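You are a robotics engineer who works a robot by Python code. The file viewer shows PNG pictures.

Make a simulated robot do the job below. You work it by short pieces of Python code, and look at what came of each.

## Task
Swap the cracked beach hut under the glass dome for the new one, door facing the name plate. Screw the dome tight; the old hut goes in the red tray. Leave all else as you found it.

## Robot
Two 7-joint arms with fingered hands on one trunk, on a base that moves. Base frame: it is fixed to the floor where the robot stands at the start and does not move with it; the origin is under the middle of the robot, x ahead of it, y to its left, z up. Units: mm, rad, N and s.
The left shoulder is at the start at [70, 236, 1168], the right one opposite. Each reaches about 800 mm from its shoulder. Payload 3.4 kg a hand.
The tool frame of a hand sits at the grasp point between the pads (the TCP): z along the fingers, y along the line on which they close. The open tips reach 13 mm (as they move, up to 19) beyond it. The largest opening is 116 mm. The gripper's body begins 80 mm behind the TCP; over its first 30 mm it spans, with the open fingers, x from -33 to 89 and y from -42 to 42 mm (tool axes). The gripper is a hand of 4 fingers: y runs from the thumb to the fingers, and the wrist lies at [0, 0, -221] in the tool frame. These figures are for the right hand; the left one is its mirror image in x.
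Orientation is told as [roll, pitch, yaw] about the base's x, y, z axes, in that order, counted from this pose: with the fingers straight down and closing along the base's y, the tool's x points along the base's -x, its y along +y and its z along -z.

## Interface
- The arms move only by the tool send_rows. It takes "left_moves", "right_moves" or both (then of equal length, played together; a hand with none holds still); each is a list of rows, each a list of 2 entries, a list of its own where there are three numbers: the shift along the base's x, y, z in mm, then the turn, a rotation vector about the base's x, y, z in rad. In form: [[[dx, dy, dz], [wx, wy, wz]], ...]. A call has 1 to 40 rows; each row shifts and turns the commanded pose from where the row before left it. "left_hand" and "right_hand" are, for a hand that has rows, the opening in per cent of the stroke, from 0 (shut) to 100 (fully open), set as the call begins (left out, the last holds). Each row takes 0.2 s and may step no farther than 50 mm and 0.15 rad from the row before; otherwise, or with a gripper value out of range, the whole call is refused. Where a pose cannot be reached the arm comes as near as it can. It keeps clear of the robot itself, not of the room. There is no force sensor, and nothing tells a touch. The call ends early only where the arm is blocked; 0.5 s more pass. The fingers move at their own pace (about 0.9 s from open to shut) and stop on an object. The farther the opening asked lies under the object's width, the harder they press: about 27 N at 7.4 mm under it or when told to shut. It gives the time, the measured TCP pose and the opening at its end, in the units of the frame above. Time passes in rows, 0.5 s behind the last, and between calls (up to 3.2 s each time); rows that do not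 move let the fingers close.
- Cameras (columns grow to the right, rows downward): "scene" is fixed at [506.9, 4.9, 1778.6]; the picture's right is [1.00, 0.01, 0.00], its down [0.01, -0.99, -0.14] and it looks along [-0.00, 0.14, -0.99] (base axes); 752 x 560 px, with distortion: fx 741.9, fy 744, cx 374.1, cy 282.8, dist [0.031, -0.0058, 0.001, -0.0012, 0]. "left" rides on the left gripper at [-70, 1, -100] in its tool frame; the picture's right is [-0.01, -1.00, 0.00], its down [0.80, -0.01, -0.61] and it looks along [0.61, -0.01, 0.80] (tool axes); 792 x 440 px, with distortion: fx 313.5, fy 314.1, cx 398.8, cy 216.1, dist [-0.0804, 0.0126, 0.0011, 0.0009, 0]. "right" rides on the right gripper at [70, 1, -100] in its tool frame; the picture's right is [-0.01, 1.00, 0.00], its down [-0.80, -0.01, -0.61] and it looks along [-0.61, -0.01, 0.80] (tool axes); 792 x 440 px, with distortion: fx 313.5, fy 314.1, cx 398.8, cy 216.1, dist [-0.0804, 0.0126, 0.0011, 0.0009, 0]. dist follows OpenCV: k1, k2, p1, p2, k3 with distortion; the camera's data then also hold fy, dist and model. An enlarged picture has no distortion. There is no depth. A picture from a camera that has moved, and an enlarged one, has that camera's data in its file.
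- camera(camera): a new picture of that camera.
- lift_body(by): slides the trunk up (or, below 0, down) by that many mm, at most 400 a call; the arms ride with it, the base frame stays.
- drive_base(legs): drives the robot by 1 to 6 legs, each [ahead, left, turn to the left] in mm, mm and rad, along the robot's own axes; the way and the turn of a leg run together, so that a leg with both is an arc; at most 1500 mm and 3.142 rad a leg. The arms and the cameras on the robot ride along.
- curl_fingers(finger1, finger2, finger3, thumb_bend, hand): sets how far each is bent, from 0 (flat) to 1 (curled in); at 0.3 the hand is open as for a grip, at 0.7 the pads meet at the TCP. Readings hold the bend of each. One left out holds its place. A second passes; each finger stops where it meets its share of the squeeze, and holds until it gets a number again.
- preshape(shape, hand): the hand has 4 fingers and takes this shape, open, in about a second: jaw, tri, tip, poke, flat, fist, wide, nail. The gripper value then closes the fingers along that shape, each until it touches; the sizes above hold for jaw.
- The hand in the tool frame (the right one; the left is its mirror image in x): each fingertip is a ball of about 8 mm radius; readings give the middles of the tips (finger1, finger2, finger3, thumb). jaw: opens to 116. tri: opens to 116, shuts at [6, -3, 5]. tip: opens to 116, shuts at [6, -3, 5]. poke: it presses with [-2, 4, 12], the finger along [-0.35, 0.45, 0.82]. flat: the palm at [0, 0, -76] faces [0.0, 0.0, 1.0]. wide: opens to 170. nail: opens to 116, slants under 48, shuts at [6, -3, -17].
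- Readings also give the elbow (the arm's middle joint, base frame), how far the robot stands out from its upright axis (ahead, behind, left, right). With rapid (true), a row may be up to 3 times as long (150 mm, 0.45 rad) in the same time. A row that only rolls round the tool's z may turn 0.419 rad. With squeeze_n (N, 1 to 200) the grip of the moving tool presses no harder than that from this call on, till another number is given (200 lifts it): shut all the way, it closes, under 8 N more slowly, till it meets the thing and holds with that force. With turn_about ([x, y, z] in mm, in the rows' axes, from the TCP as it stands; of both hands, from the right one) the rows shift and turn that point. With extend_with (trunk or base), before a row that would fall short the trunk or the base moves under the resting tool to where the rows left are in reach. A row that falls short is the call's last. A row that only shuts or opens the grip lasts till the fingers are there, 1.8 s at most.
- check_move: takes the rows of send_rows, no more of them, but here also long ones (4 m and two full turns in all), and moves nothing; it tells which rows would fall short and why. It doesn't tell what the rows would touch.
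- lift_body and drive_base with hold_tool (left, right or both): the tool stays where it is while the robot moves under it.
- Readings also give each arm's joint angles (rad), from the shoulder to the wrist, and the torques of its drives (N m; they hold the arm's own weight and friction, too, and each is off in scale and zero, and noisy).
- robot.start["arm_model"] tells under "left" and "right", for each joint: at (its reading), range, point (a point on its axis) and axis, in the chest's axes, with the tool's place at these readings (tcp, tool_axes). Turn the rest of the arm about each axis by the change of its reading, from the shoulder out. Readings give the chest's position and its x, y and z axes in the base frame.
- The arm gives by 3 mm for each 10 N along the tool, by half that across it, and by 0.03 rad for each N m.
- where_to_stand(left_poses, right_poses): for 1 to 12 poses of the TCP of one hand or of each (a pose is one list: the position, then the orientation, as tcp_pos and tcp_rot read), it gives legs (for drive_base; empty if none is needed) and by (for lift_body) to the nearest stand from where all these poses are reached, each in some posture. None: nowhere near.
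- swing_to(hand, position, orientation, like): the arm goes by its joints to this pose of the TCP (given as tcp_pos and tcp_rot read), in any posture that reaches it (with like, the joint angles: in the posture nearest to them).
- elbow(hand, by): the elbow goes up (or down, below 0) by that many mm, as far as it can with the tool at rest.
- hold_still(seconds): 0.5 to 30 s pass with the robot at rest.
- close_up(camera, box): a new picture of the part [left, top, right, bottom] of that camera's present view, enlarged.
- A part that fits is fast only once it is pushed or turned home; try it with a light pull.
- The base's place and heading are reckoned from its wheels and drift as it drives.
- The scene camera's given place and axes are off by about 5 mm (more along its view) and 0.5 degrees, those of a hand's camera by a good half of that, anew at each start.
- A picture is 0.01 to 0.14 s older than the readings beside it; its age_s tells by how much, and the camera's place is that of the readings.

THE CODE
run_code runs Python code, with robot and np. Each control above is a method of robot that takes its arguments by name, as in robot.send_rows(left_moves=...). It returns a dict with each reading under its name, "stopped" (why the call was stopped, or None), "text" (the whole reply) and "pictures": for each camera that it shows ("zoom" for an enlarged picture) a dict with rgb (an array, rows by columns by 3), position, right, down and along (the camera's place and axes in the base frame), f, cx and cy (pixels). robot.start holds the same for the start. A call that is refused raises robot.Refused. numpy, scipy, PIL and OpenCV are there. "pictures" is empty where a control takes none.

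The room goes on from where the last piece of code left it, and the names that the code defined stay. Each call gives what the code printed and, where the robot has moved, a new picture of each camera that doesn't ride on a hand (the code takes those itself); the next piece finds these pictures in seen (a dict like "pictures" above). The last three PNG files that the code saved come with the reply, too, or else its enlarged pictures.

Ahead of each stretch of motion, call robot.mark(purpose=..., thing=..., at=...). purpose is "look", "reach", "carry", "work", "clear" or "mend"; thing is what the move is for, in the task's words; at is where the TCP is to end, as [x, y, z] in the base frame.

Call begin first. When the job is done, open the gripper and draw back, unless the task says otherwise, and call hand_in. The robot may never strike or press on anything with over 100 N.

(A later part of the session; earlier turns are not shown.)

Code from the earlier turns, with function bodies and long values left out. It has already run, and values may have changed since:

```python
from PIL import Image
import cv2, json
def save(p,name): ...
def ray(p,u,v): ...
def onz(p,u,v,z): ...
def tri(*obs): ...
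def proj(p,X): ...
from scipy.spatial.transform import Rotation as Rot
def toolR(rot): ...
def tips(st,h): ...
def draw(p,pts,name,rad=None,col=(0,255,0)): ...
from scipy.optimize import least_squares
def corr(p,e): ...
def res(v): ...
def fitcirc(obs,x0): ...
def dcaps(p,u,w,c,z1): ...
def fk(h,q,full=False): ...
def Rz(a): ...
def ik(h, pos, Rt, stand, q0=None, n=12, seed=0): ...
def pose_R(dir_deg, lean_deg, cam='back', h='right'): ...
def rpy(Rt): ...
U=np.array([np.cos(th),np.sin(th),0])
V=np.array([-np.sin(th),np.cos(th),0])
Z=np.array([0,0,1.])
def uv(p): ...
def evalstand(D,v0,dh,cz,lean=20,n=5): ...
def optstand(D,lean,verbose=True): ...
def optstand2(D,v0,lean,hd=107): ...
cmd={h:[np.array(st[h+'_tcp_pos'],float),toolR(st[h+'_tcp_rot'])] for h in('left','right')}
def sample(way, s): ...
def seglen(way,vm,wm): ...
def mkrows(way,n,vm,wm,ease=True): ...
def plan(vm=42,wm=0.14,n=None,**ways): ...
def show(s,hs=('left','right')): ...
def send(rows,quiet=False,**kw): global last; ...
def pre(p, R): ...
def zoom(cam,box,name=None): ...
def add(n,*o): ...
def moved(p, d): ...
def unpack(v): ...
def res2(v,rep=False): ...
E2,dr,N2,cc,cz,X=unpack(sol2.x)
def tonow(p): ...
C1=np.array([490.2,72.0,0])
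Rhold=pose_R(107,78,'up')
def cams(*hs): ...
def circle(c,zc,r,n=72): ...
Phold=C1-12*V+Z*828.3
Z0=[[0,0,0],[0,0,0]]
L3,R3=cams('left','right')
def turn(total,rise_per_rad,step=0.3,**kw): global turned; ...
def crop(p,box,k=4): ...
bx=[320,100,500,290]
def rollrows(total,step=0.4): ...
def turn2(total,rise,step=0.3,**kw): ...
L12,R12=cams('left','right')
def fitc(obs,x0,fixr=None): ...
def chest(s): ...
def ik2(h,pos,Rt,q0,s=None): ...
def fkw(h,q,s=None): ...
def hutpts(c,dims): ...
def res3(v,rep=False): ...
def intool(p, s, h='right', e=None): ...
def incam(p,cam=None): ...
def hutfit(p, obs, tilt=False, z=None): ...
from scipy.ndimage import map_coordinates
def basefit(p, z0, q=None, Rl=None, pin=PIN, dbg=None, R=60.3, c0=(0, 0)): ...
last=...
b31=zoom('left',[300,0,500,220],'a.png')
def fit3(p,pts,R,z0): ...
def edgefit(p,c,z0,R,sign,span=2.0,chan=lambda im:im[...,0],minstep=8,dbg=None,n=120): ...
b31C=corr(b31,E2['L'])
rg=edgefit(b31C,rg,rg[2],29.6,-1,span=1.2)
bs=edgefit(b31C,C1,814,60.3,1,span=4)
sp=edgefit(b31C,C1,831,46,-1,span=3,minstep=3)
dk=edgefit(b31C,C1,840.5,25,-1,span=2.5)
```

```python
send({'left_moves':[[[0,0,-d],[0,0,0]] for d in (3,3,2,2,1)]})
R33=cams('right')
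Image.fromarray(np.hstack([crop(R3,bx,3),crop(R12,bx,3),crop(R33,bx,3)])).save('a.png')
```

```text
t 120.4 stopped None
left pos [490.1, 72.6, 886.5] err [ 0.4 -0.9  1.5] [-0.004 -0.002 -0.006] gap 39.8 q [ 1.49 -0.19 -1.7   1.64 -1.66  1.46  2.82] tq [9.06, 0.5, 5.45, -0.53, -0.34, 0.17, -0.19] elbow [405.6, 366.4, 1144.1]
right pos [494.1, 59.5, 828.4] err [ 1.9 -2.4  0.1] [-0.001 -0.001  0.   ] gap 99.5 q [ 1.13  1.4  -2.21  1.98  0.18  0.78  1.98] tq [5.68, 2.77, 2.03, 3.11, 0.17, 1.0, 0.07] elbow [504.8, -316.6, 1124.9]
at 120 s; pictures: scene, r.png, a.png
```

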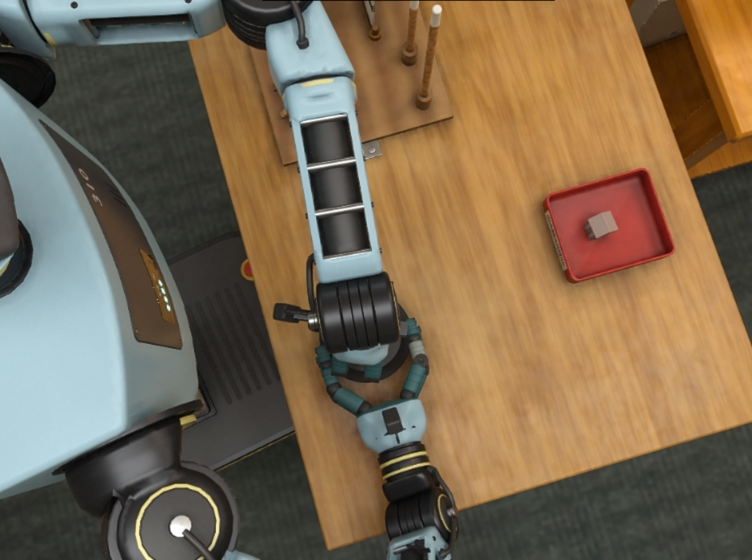

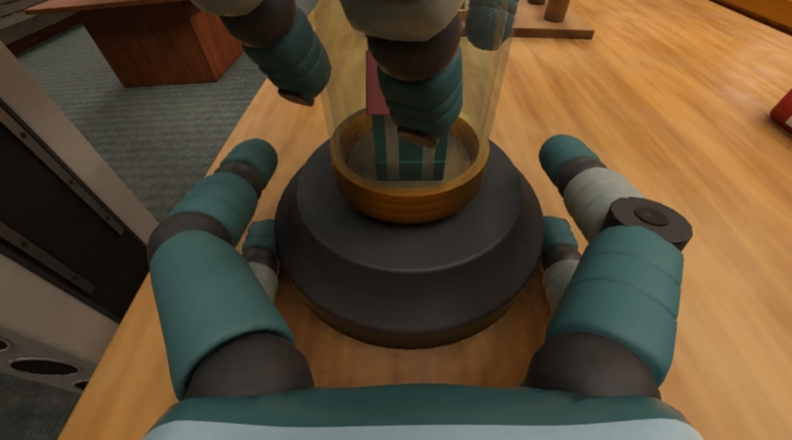

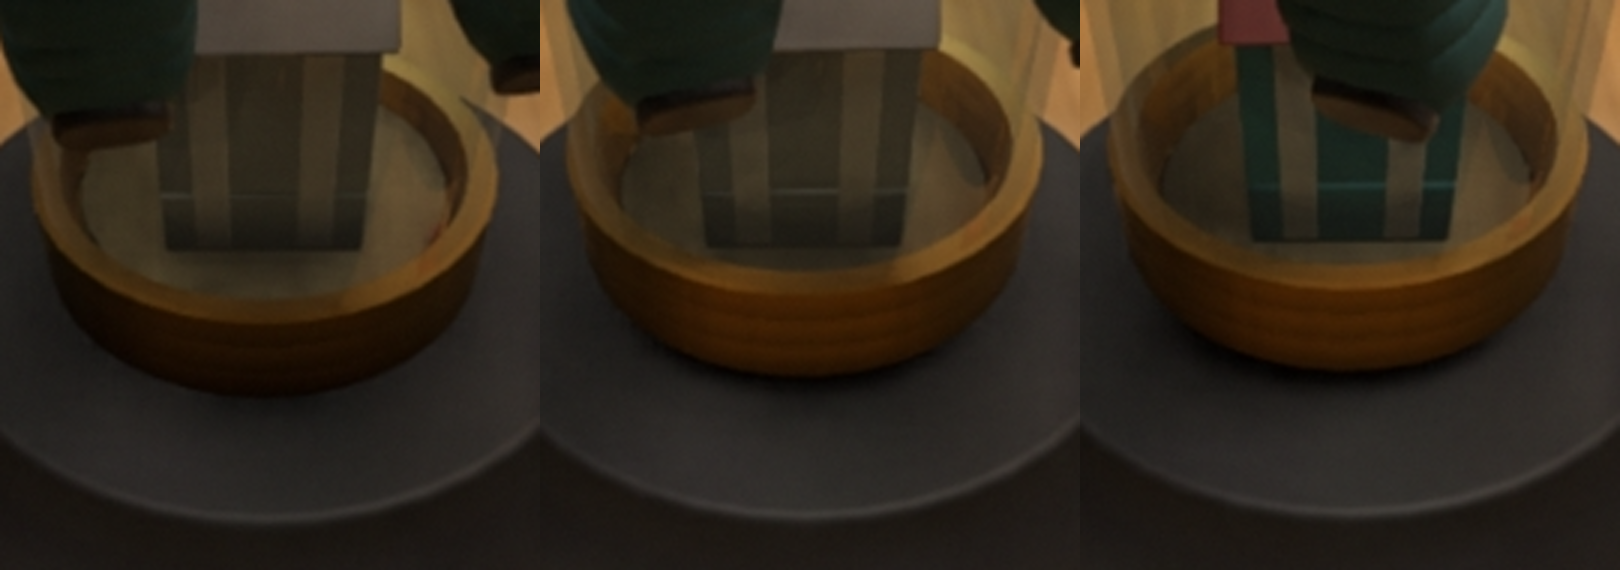

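```python
robot.mark(purpose='work',thing='screw the glass dome tight',at=(C1+Z*885).tolist())
turned=0
turn2(-5.6,-2.2)
R34=cams('right')
Image.fromarray(np.hstack([crop(R3,bx,3),crop(R33,bx,3),crop(R34,bx,3)])).save('a.png')
```

```text
t 125.1 stopped None
left pos [487.6, 72.9, 883.8] err [-2.1 -0.6  1. ] [-0.006 -0.004  0.   ] gap 39.9 q [ 1.57 -0.21 -1.76  1.64 -1.59  1.38 -2.77] tq [8.69, 1.68, 4.83, -0.68, -0.26, 0.56, -0.24] elbow [404.4, 366.6, 1163.1]
right pos [494.0, 59.4, 828.4] err [ 1.8 -2.5  0.1] [-0.001 -0.001 -0.002] gap 99.5 q [ 1.13  1.4  -2.21  1.98  0.18  0.78  1.98] tq [5.16, 3.49, 2.19, 3.35, 0.18, 0.99, 0.14] elbow [504.8, -316.6, 1124.9]
turned -5.6
at 125 s; pictures: scene, r.png, a.png
```

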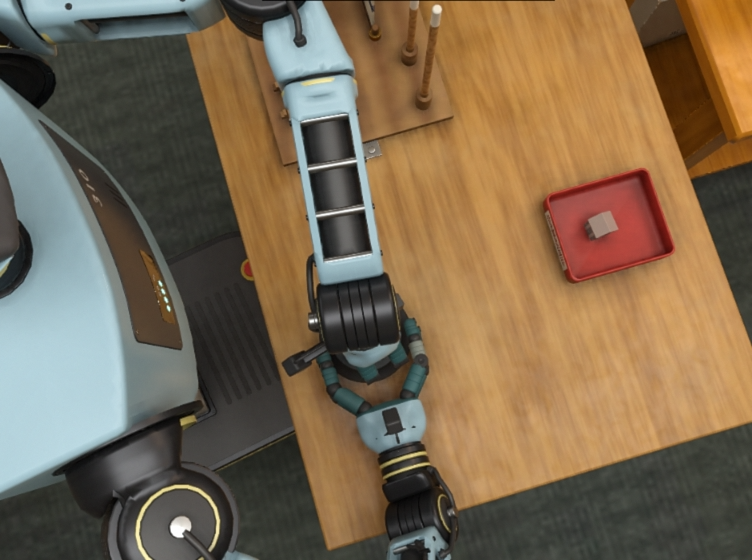

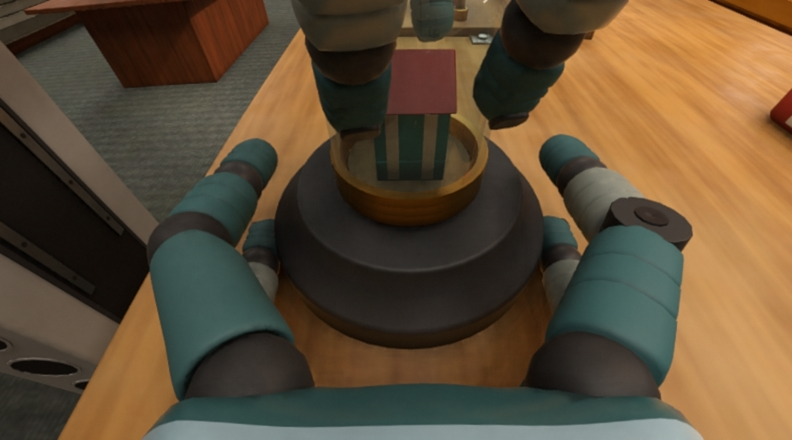

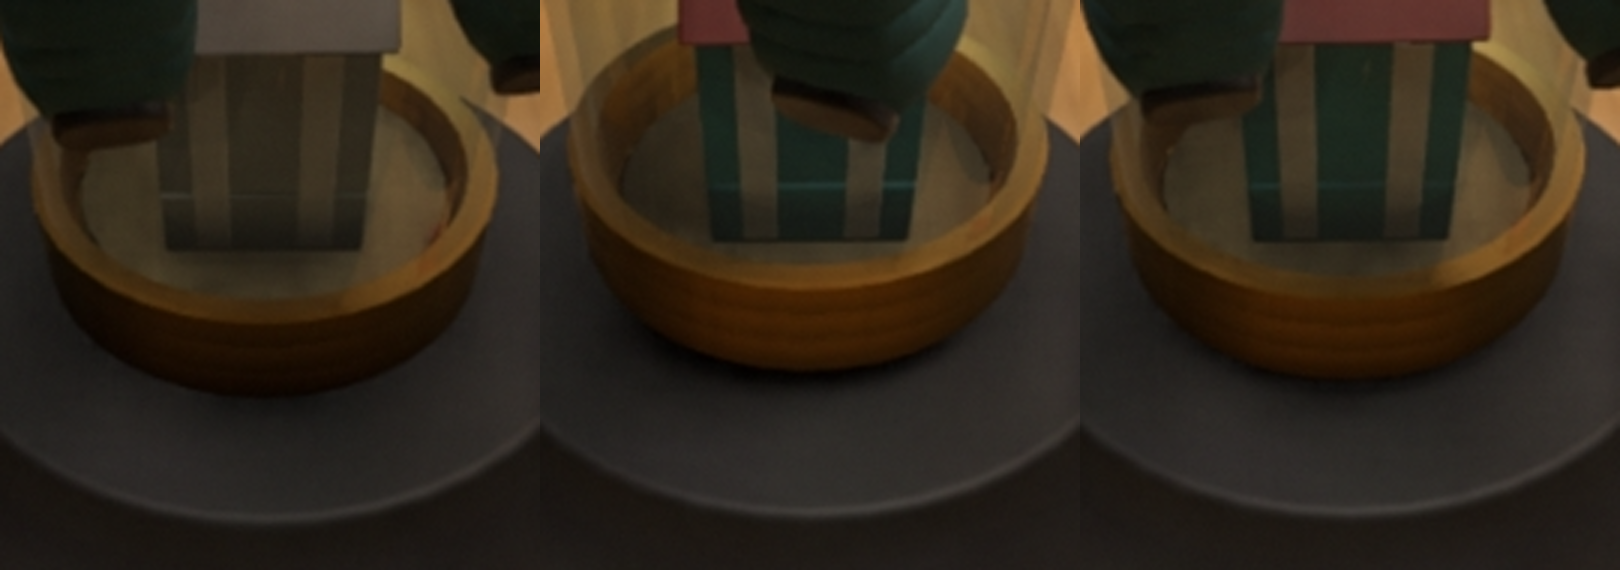

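```python
send({'left_moves':[[[0.4,-0.8,1.2],[0,0,0]],Z0]+rollrows(5.6)},left_hand=53,quiet=True)
send({'left_moves':[Z0]},left_hand=0)
if last['left_joint angles'][6]>2.5:
    turn2(-5.5,-2.2)
R35=cams('right')
Image.fromarray(np.hstack([crop(R3,bx,3),crop(R34,bx,3),crop(R35,bx,3)])).save('a.png')
```

```text
t 130.5 stopped None
left pos [489.9, 71.5, 883.8] err [-0.2 -1.2 -0.2] [ 0.     0.002 -0.002] gap 39.9 q [ 1.48 -0.2  -1.71  1.63 -1.67  1.46  2.82] tq [8.98, -0.89, 7.64, 0.7, 0.05, -0.28, -0.17] elbow [402.7, 365.7, 1141.2]
right pos [494.1, 59.4, 828.4] err [ 1.9 -2.5  0.1] [-0.002 -0.001 -0.002] gap 99.5 q [ 1.13  1.4  -2.21  1.97  0.19  0.78  1.97] tq [5.11, 3.67, 2.58, 3.06, 0.35, 0.82, 0.12] elbow [504.6, -317.1, 1126.9]
t 135.2 stopped None
left pos [489.6, 73.2, 882.4] err [-0.5  0.5  0.6] [ 0.003 -0.005 -0.005] gap 39.9 q [ 1.57 -0.22 -1.77  1.64 -1.59  1.37 -2.67] tq [8.98, -1.41, 7.46, 0.45, 0.56, -0.15, -0.25] elbow [405.4, 362.0, 1163.3]
right pos [494.1, 59.4, 828.4] err [ 1.9 -2.5  0.1] [-0.002 -0.001 -0.002] gap 99.5 q [ 1.13  1.4  -2.21  1.98  0.19  0.78  1.97] tq [4.93, 2.98, 2.52, 2.7, 0.46, 0.8, 0.1] elbow [504.6, -317.1, 1126.9]
turned -11.1
at 135 s; pictures: scene, r.png, a.png
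```

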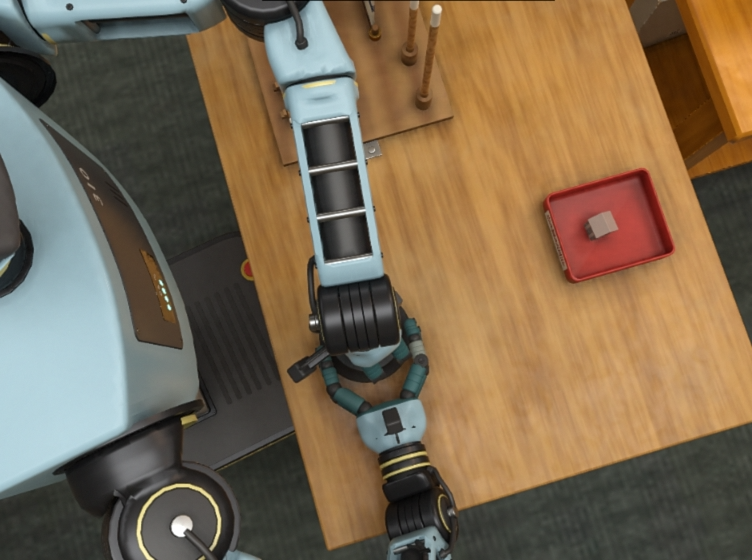

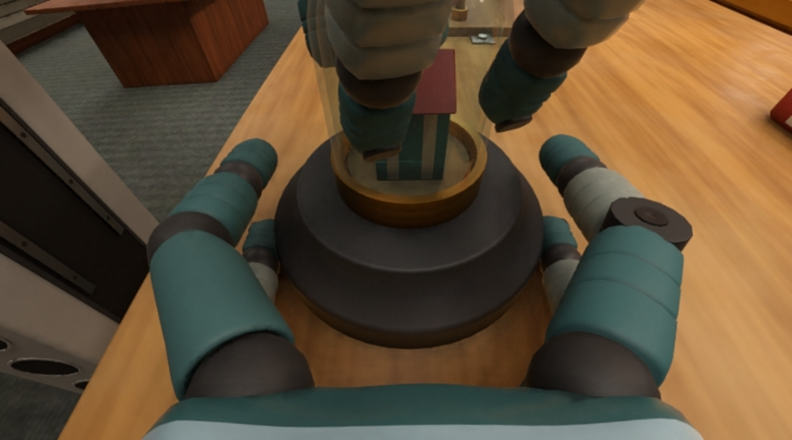

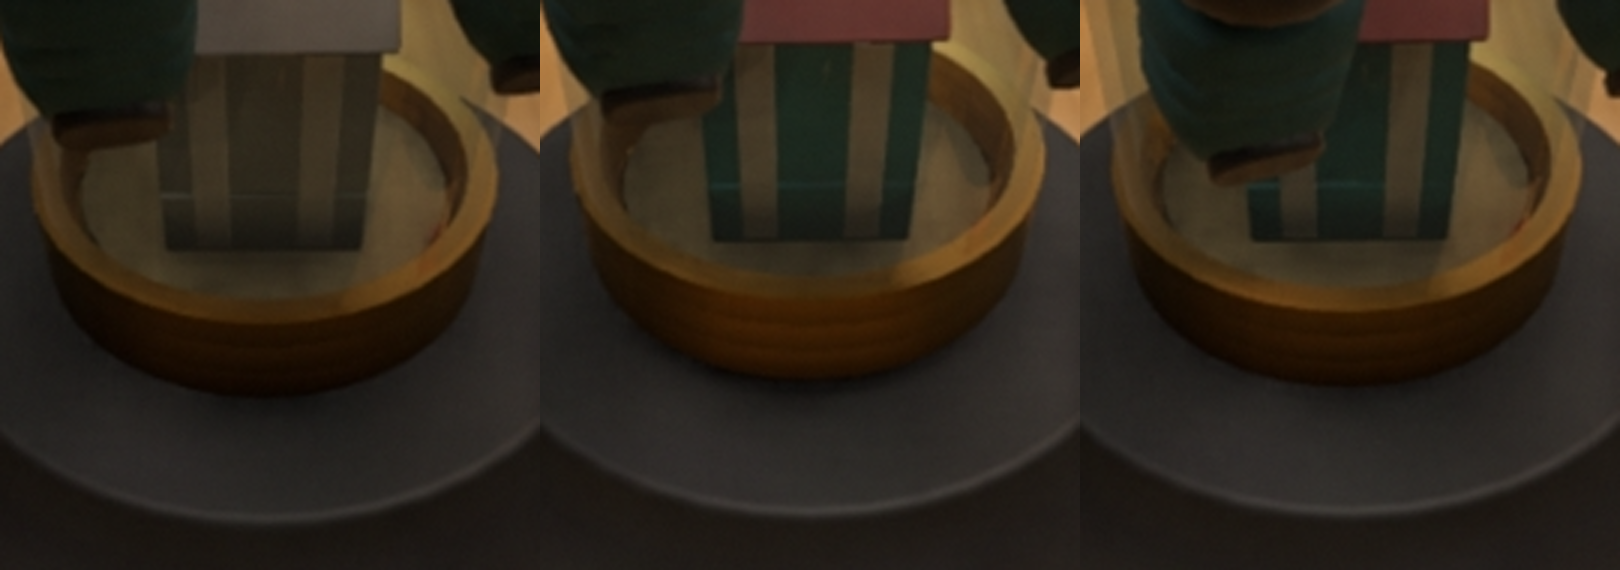

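```python
send({'left_moves':[[[0,0,0.5],[0,0,0]],Z0]+rollrows(2.8)},left_hand=53,quiet=True)
send({'left_moves':[Z0]},left_hand=0,quiet=True)
def lag(): return Rot.from_matrix(toolR(last['left_tcp_rot'])@cmd['left'][1].T).as_rotvec()[2]
turn2(-1.1,-0.4,step=0.25,quiet=True);print(lag(),last['left_joint torques'],last['right_joint torques'])
for i in range(4):
    if last['left_joint torques'][6]<-0.5 or last['stopped']: break
    send({'left_moves':[[[0,0,-0.03],[0,0,-0.08]]]*2},quiet=True);turned-=0.16
    print(round(turned,2),round(lag(),3),last['left_joint torques'],last['right_joint torques'],last['left_fingertips'])
L36,R36=cams('left','right')
Image.fromarray(np.hstack([crop(R3,bx,3),crop(R35,bx,3),crop(R36,bx,3)])).save('a.png')
```

```text
turned -12.2
-0.001990297044397519 [9.12, -0.96, 9.11, -0.31, -0.36, -1.3, -0.28] [5.4, 2.42, 2.48, 3.65, 0.37, 1.08, 0.2]
-12.36 0.001 [9.26, -0.95, 8.96, -0.31, -0.29, -1.31, -0.34] [5.14, 3.1, 2.55, 3.11, 0.3, 0.95, 0.09] [[-19.0, 27.7, 4.1], [19.1, 27.0, 4.1], [18.6, -25.6, 4.8], [-19.1, -28.0, 3.3]]
-12.52 0.002 [8.71, -1.66, 8.8, 0.51, 0.21, -1.15, -0.43] [5.38, 3.2, 2.87, 3.05, 0.32, 0.92, 0.11] [[-19.0, 27.7, 4.1], [19.1, 27.0, 4.1], [18.6, -25.6, 4.8], [-19.1, -28.0, 3.3]]
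-12.68 0.011 [8.52, -2.15, 8.59, 0.63, 0.33, -0.98, -0.57] [5.32, 3.13, 3.13, 3.05, 0.41, 0.9, 0.02] [[-19.0, 27.7, 4.1], [19.1, 27.0, 4.1], [18.6, -25.6, 4.8], [-20.2, -27.7, 4.1]]
at 145 s; pictures: scene, l.png, r.png, a.png
```

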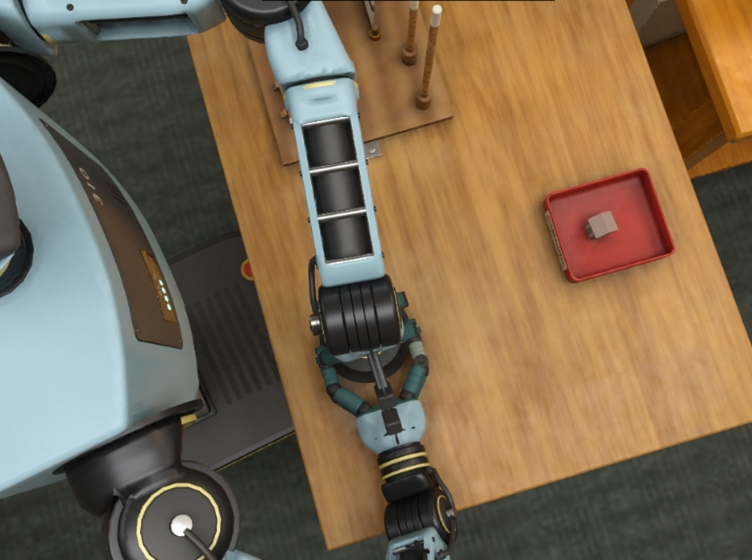

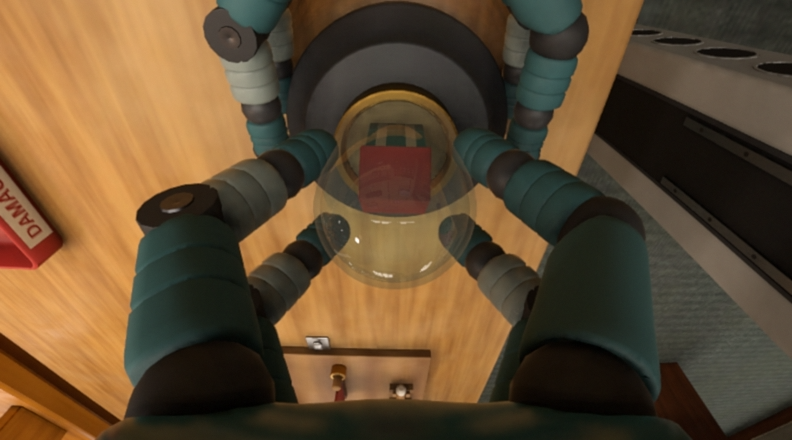

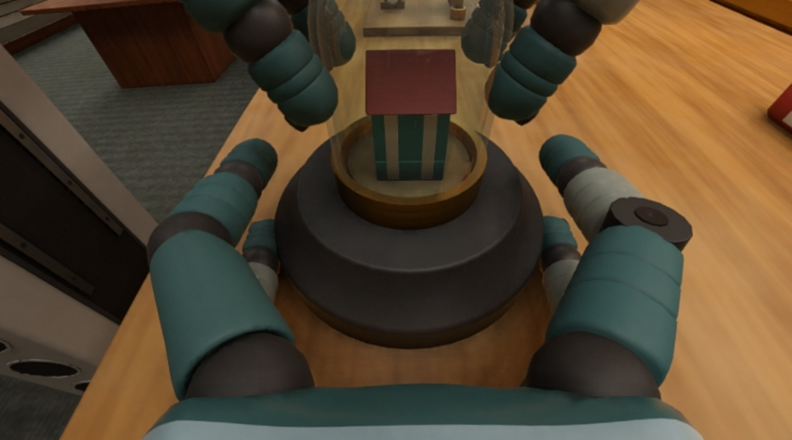

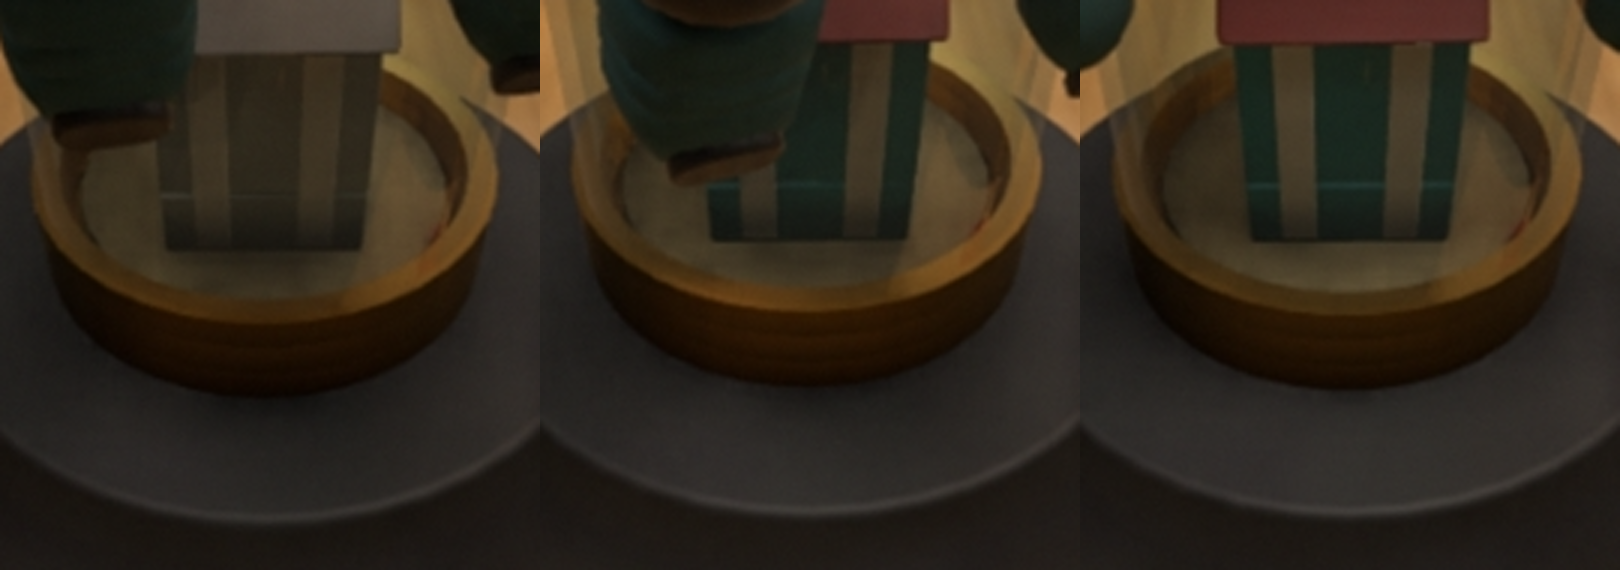

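```python
for i in range(3):
    send({'left_moves':[[[0,0,0],[0,0,-0.08]]]},quiet=True);turned-=0.08
    print(round(turned,2),round(lag(),3),last['left_joint torques'],last['right_joint torques'],last['left_fingertips'],last['right_fingertips'])
    if last['left_joint torques'][6]<-0.85 or last['stopped']: break
L37,R37=cams('left','right')
Image.fromarray(np.hstack([crop(R3,bx,3),crop(R36,bx,3),crop(R37,bx,3)])).save('a.png')
```

```text
-12.76 0.025 [8.69, -2.46, 8.69, 1.01, 0.22, -1.01, -0.97] [5.43, 2.97, 3.41, 3.5, 0.21, 0.99, -0.03] [[-19.0, 27.7, 4.1], [19.1, 27.0, 4.1], [18.6, -25.6, 4.8], [-20.3, -26.7, 3.7]] [[19.3, 57.2, 5.4], [-18.9, 61.4, 2.7], [-18.3, -62.0, 2.1], [18.6, -58.0, 4.0]]
at 146 s; pictures: scene, l.png, r.png, a.png
```

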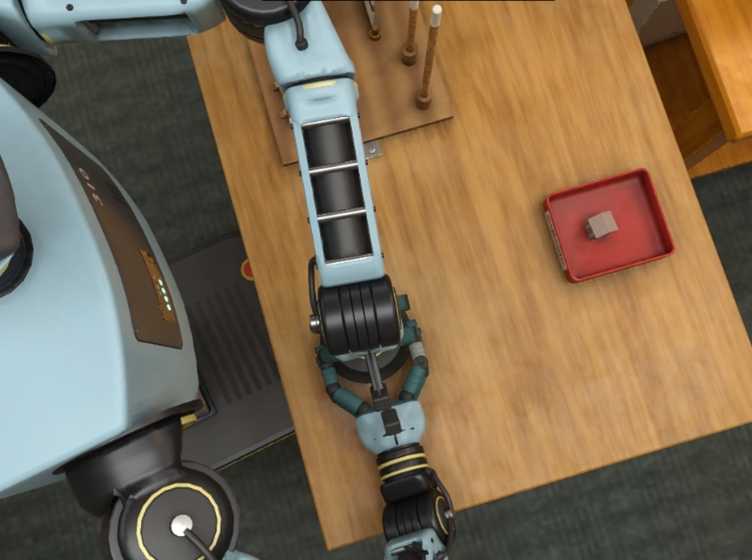

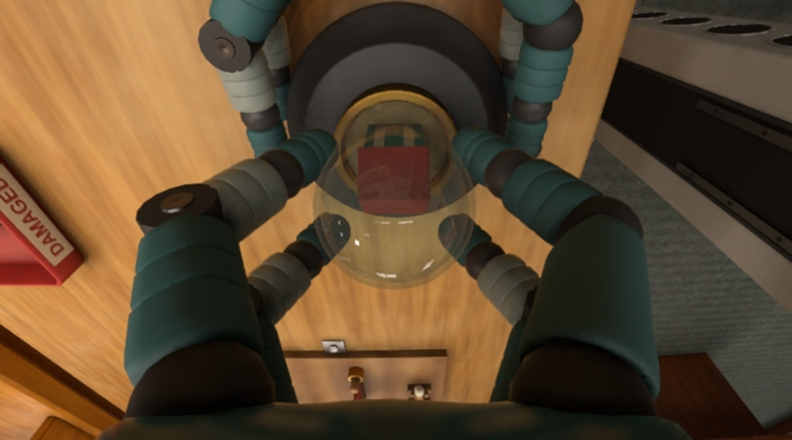

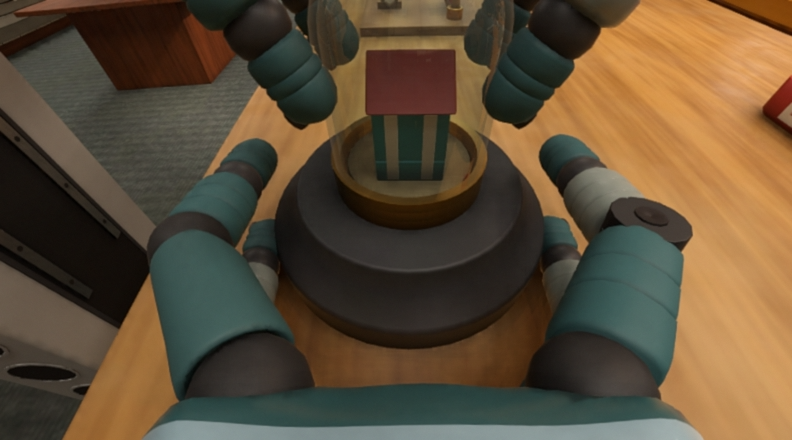

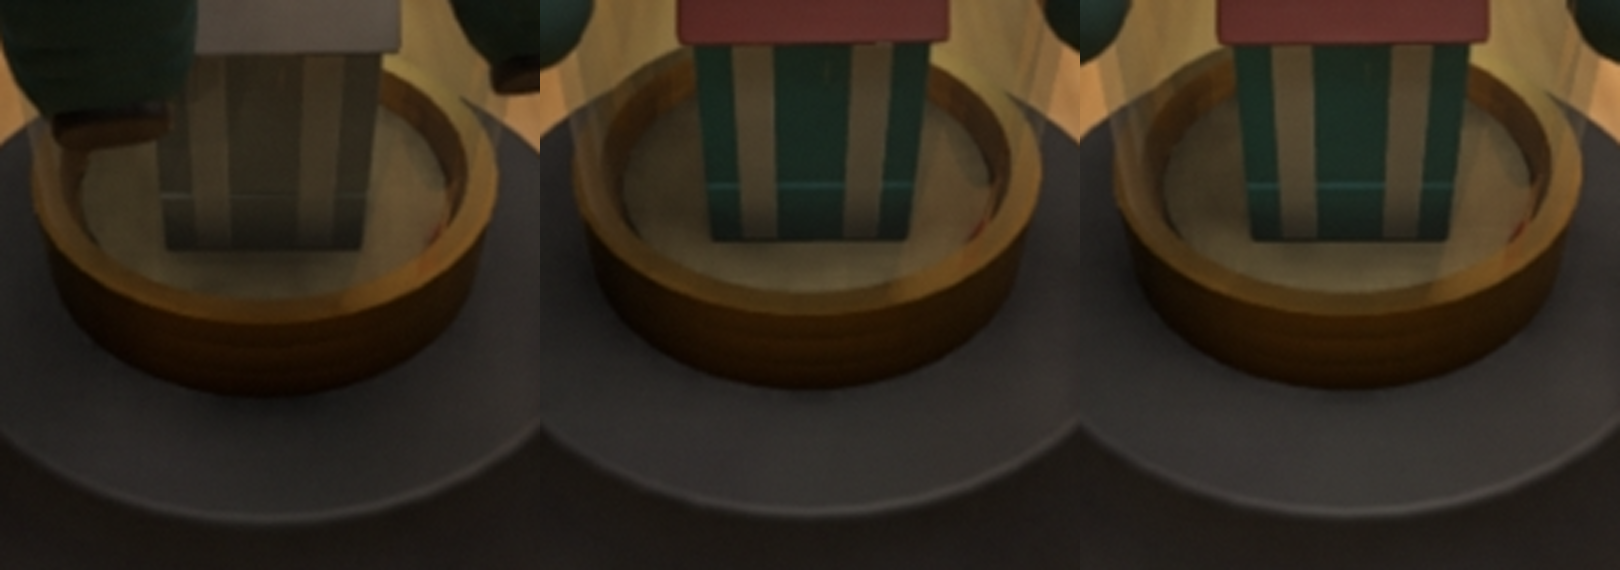

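```python
pl=cmd['left'][0].copy();Rl=cmd['left'][1].copy();pr=cmd['right'][0].copy()
Lend=np.array([440,215,1010.]);Rend=pr-V*115+Z*70
rowsL=plan(vm=30,left=[(pl+Z*75,Rl),(Lend,Rl)]);n=len(rowsL['left_moves'])
rowsR=plan(n=n,right=[(pr-V*45+Z*14,Rhold),(Rend,Rhold)])
rows={'left_moves':[Z0]*2+rowsL['left_moves'],'right_moves':[Z0]*2+rowsR['right_moves']}
c=robot.check_move(**rows);print(c['text'][:100])
if c['text'].startswith('every'):
    robot.mark(purpose='clear',thing='glass dome and its base',at=Lend.tolist())
    send(rows,left_hand=85,right_hand=90)
    f1=zoom('scene',[305,280,425,395],'a.png');f2=zoom('right',[300,0,520,240],'b.png');f3=zoom('scene',[500,140,700,300],'c.png')
```

```text
every row is in reach
left fingertips at the last pose, as now bent (base frame): [[471.0, 202.0, 10
t 149.9 stopped None
left pos [440.1, 214.6, 1010.4] err [ 0.1 -0.4  0.4] [ 0.001 -0.004  0.002] gap 98.7 q [ 1.71  0.36 -1.48  2.14 -1.39  1.62 -1.58] tq [10.18, -0.04, 6.03, -1.44, 0.03, 0.08, -0.22] elbow [337.4, 503.4, 1214.7]
right pos [527.5, -52.0, 899.0] err [ 1.9 -3.9  0.7] [-0.001 -0.001 -0.001] gap 153.1 q [ 1.2   1.82 -2.08  1.95 -0.15  1.14  2.32] tq [2.8, 3.14, 3.16, 1.29, 0.65, 0.62, 0.04] elbow [419.7, -365.0, 1175.8]
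at 150 s; pictures: scene, a.png, b.png, c.png
```

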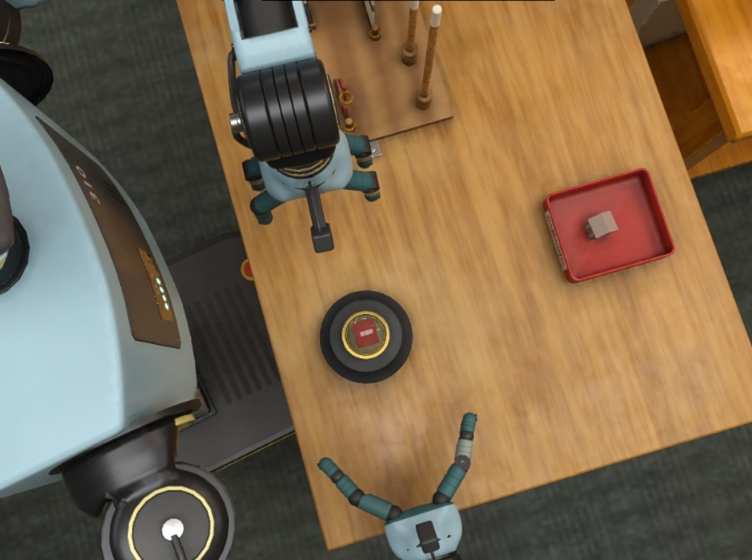

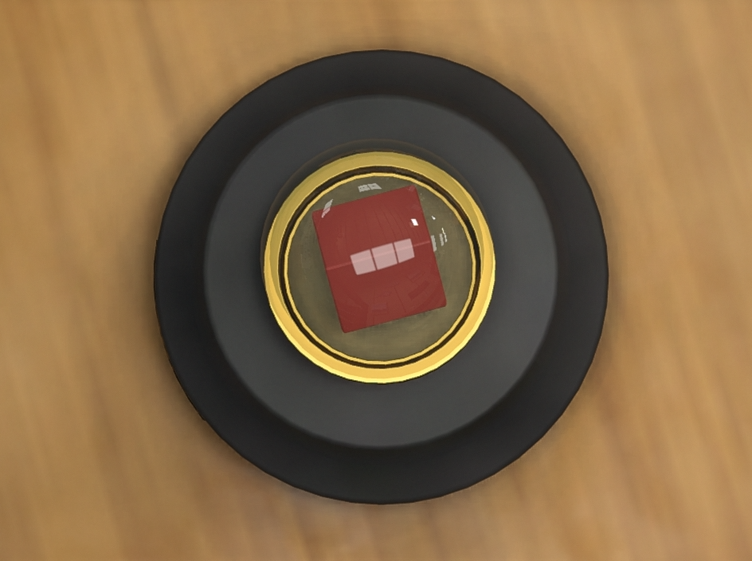

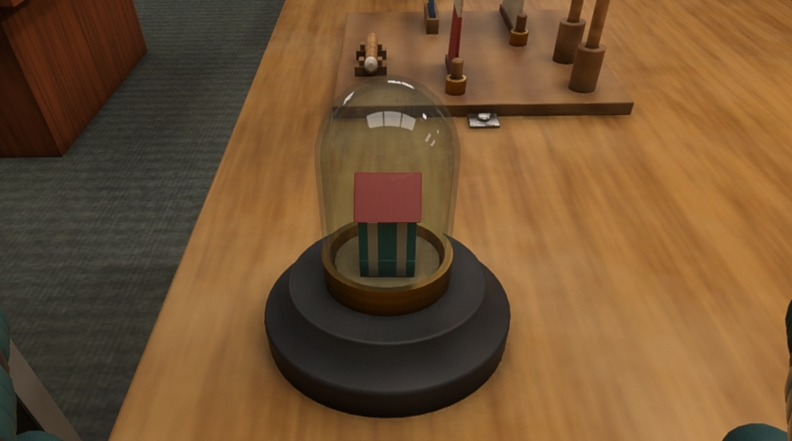

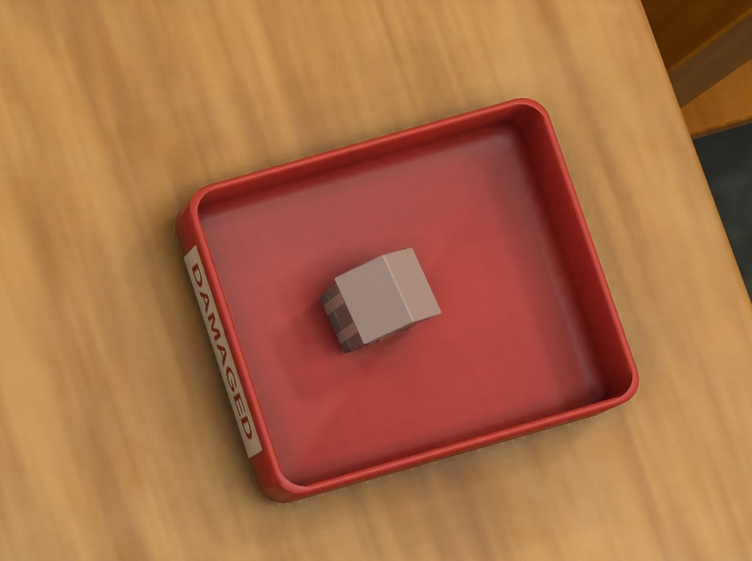

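Request:
hand_in()

```text
Handed in.
```

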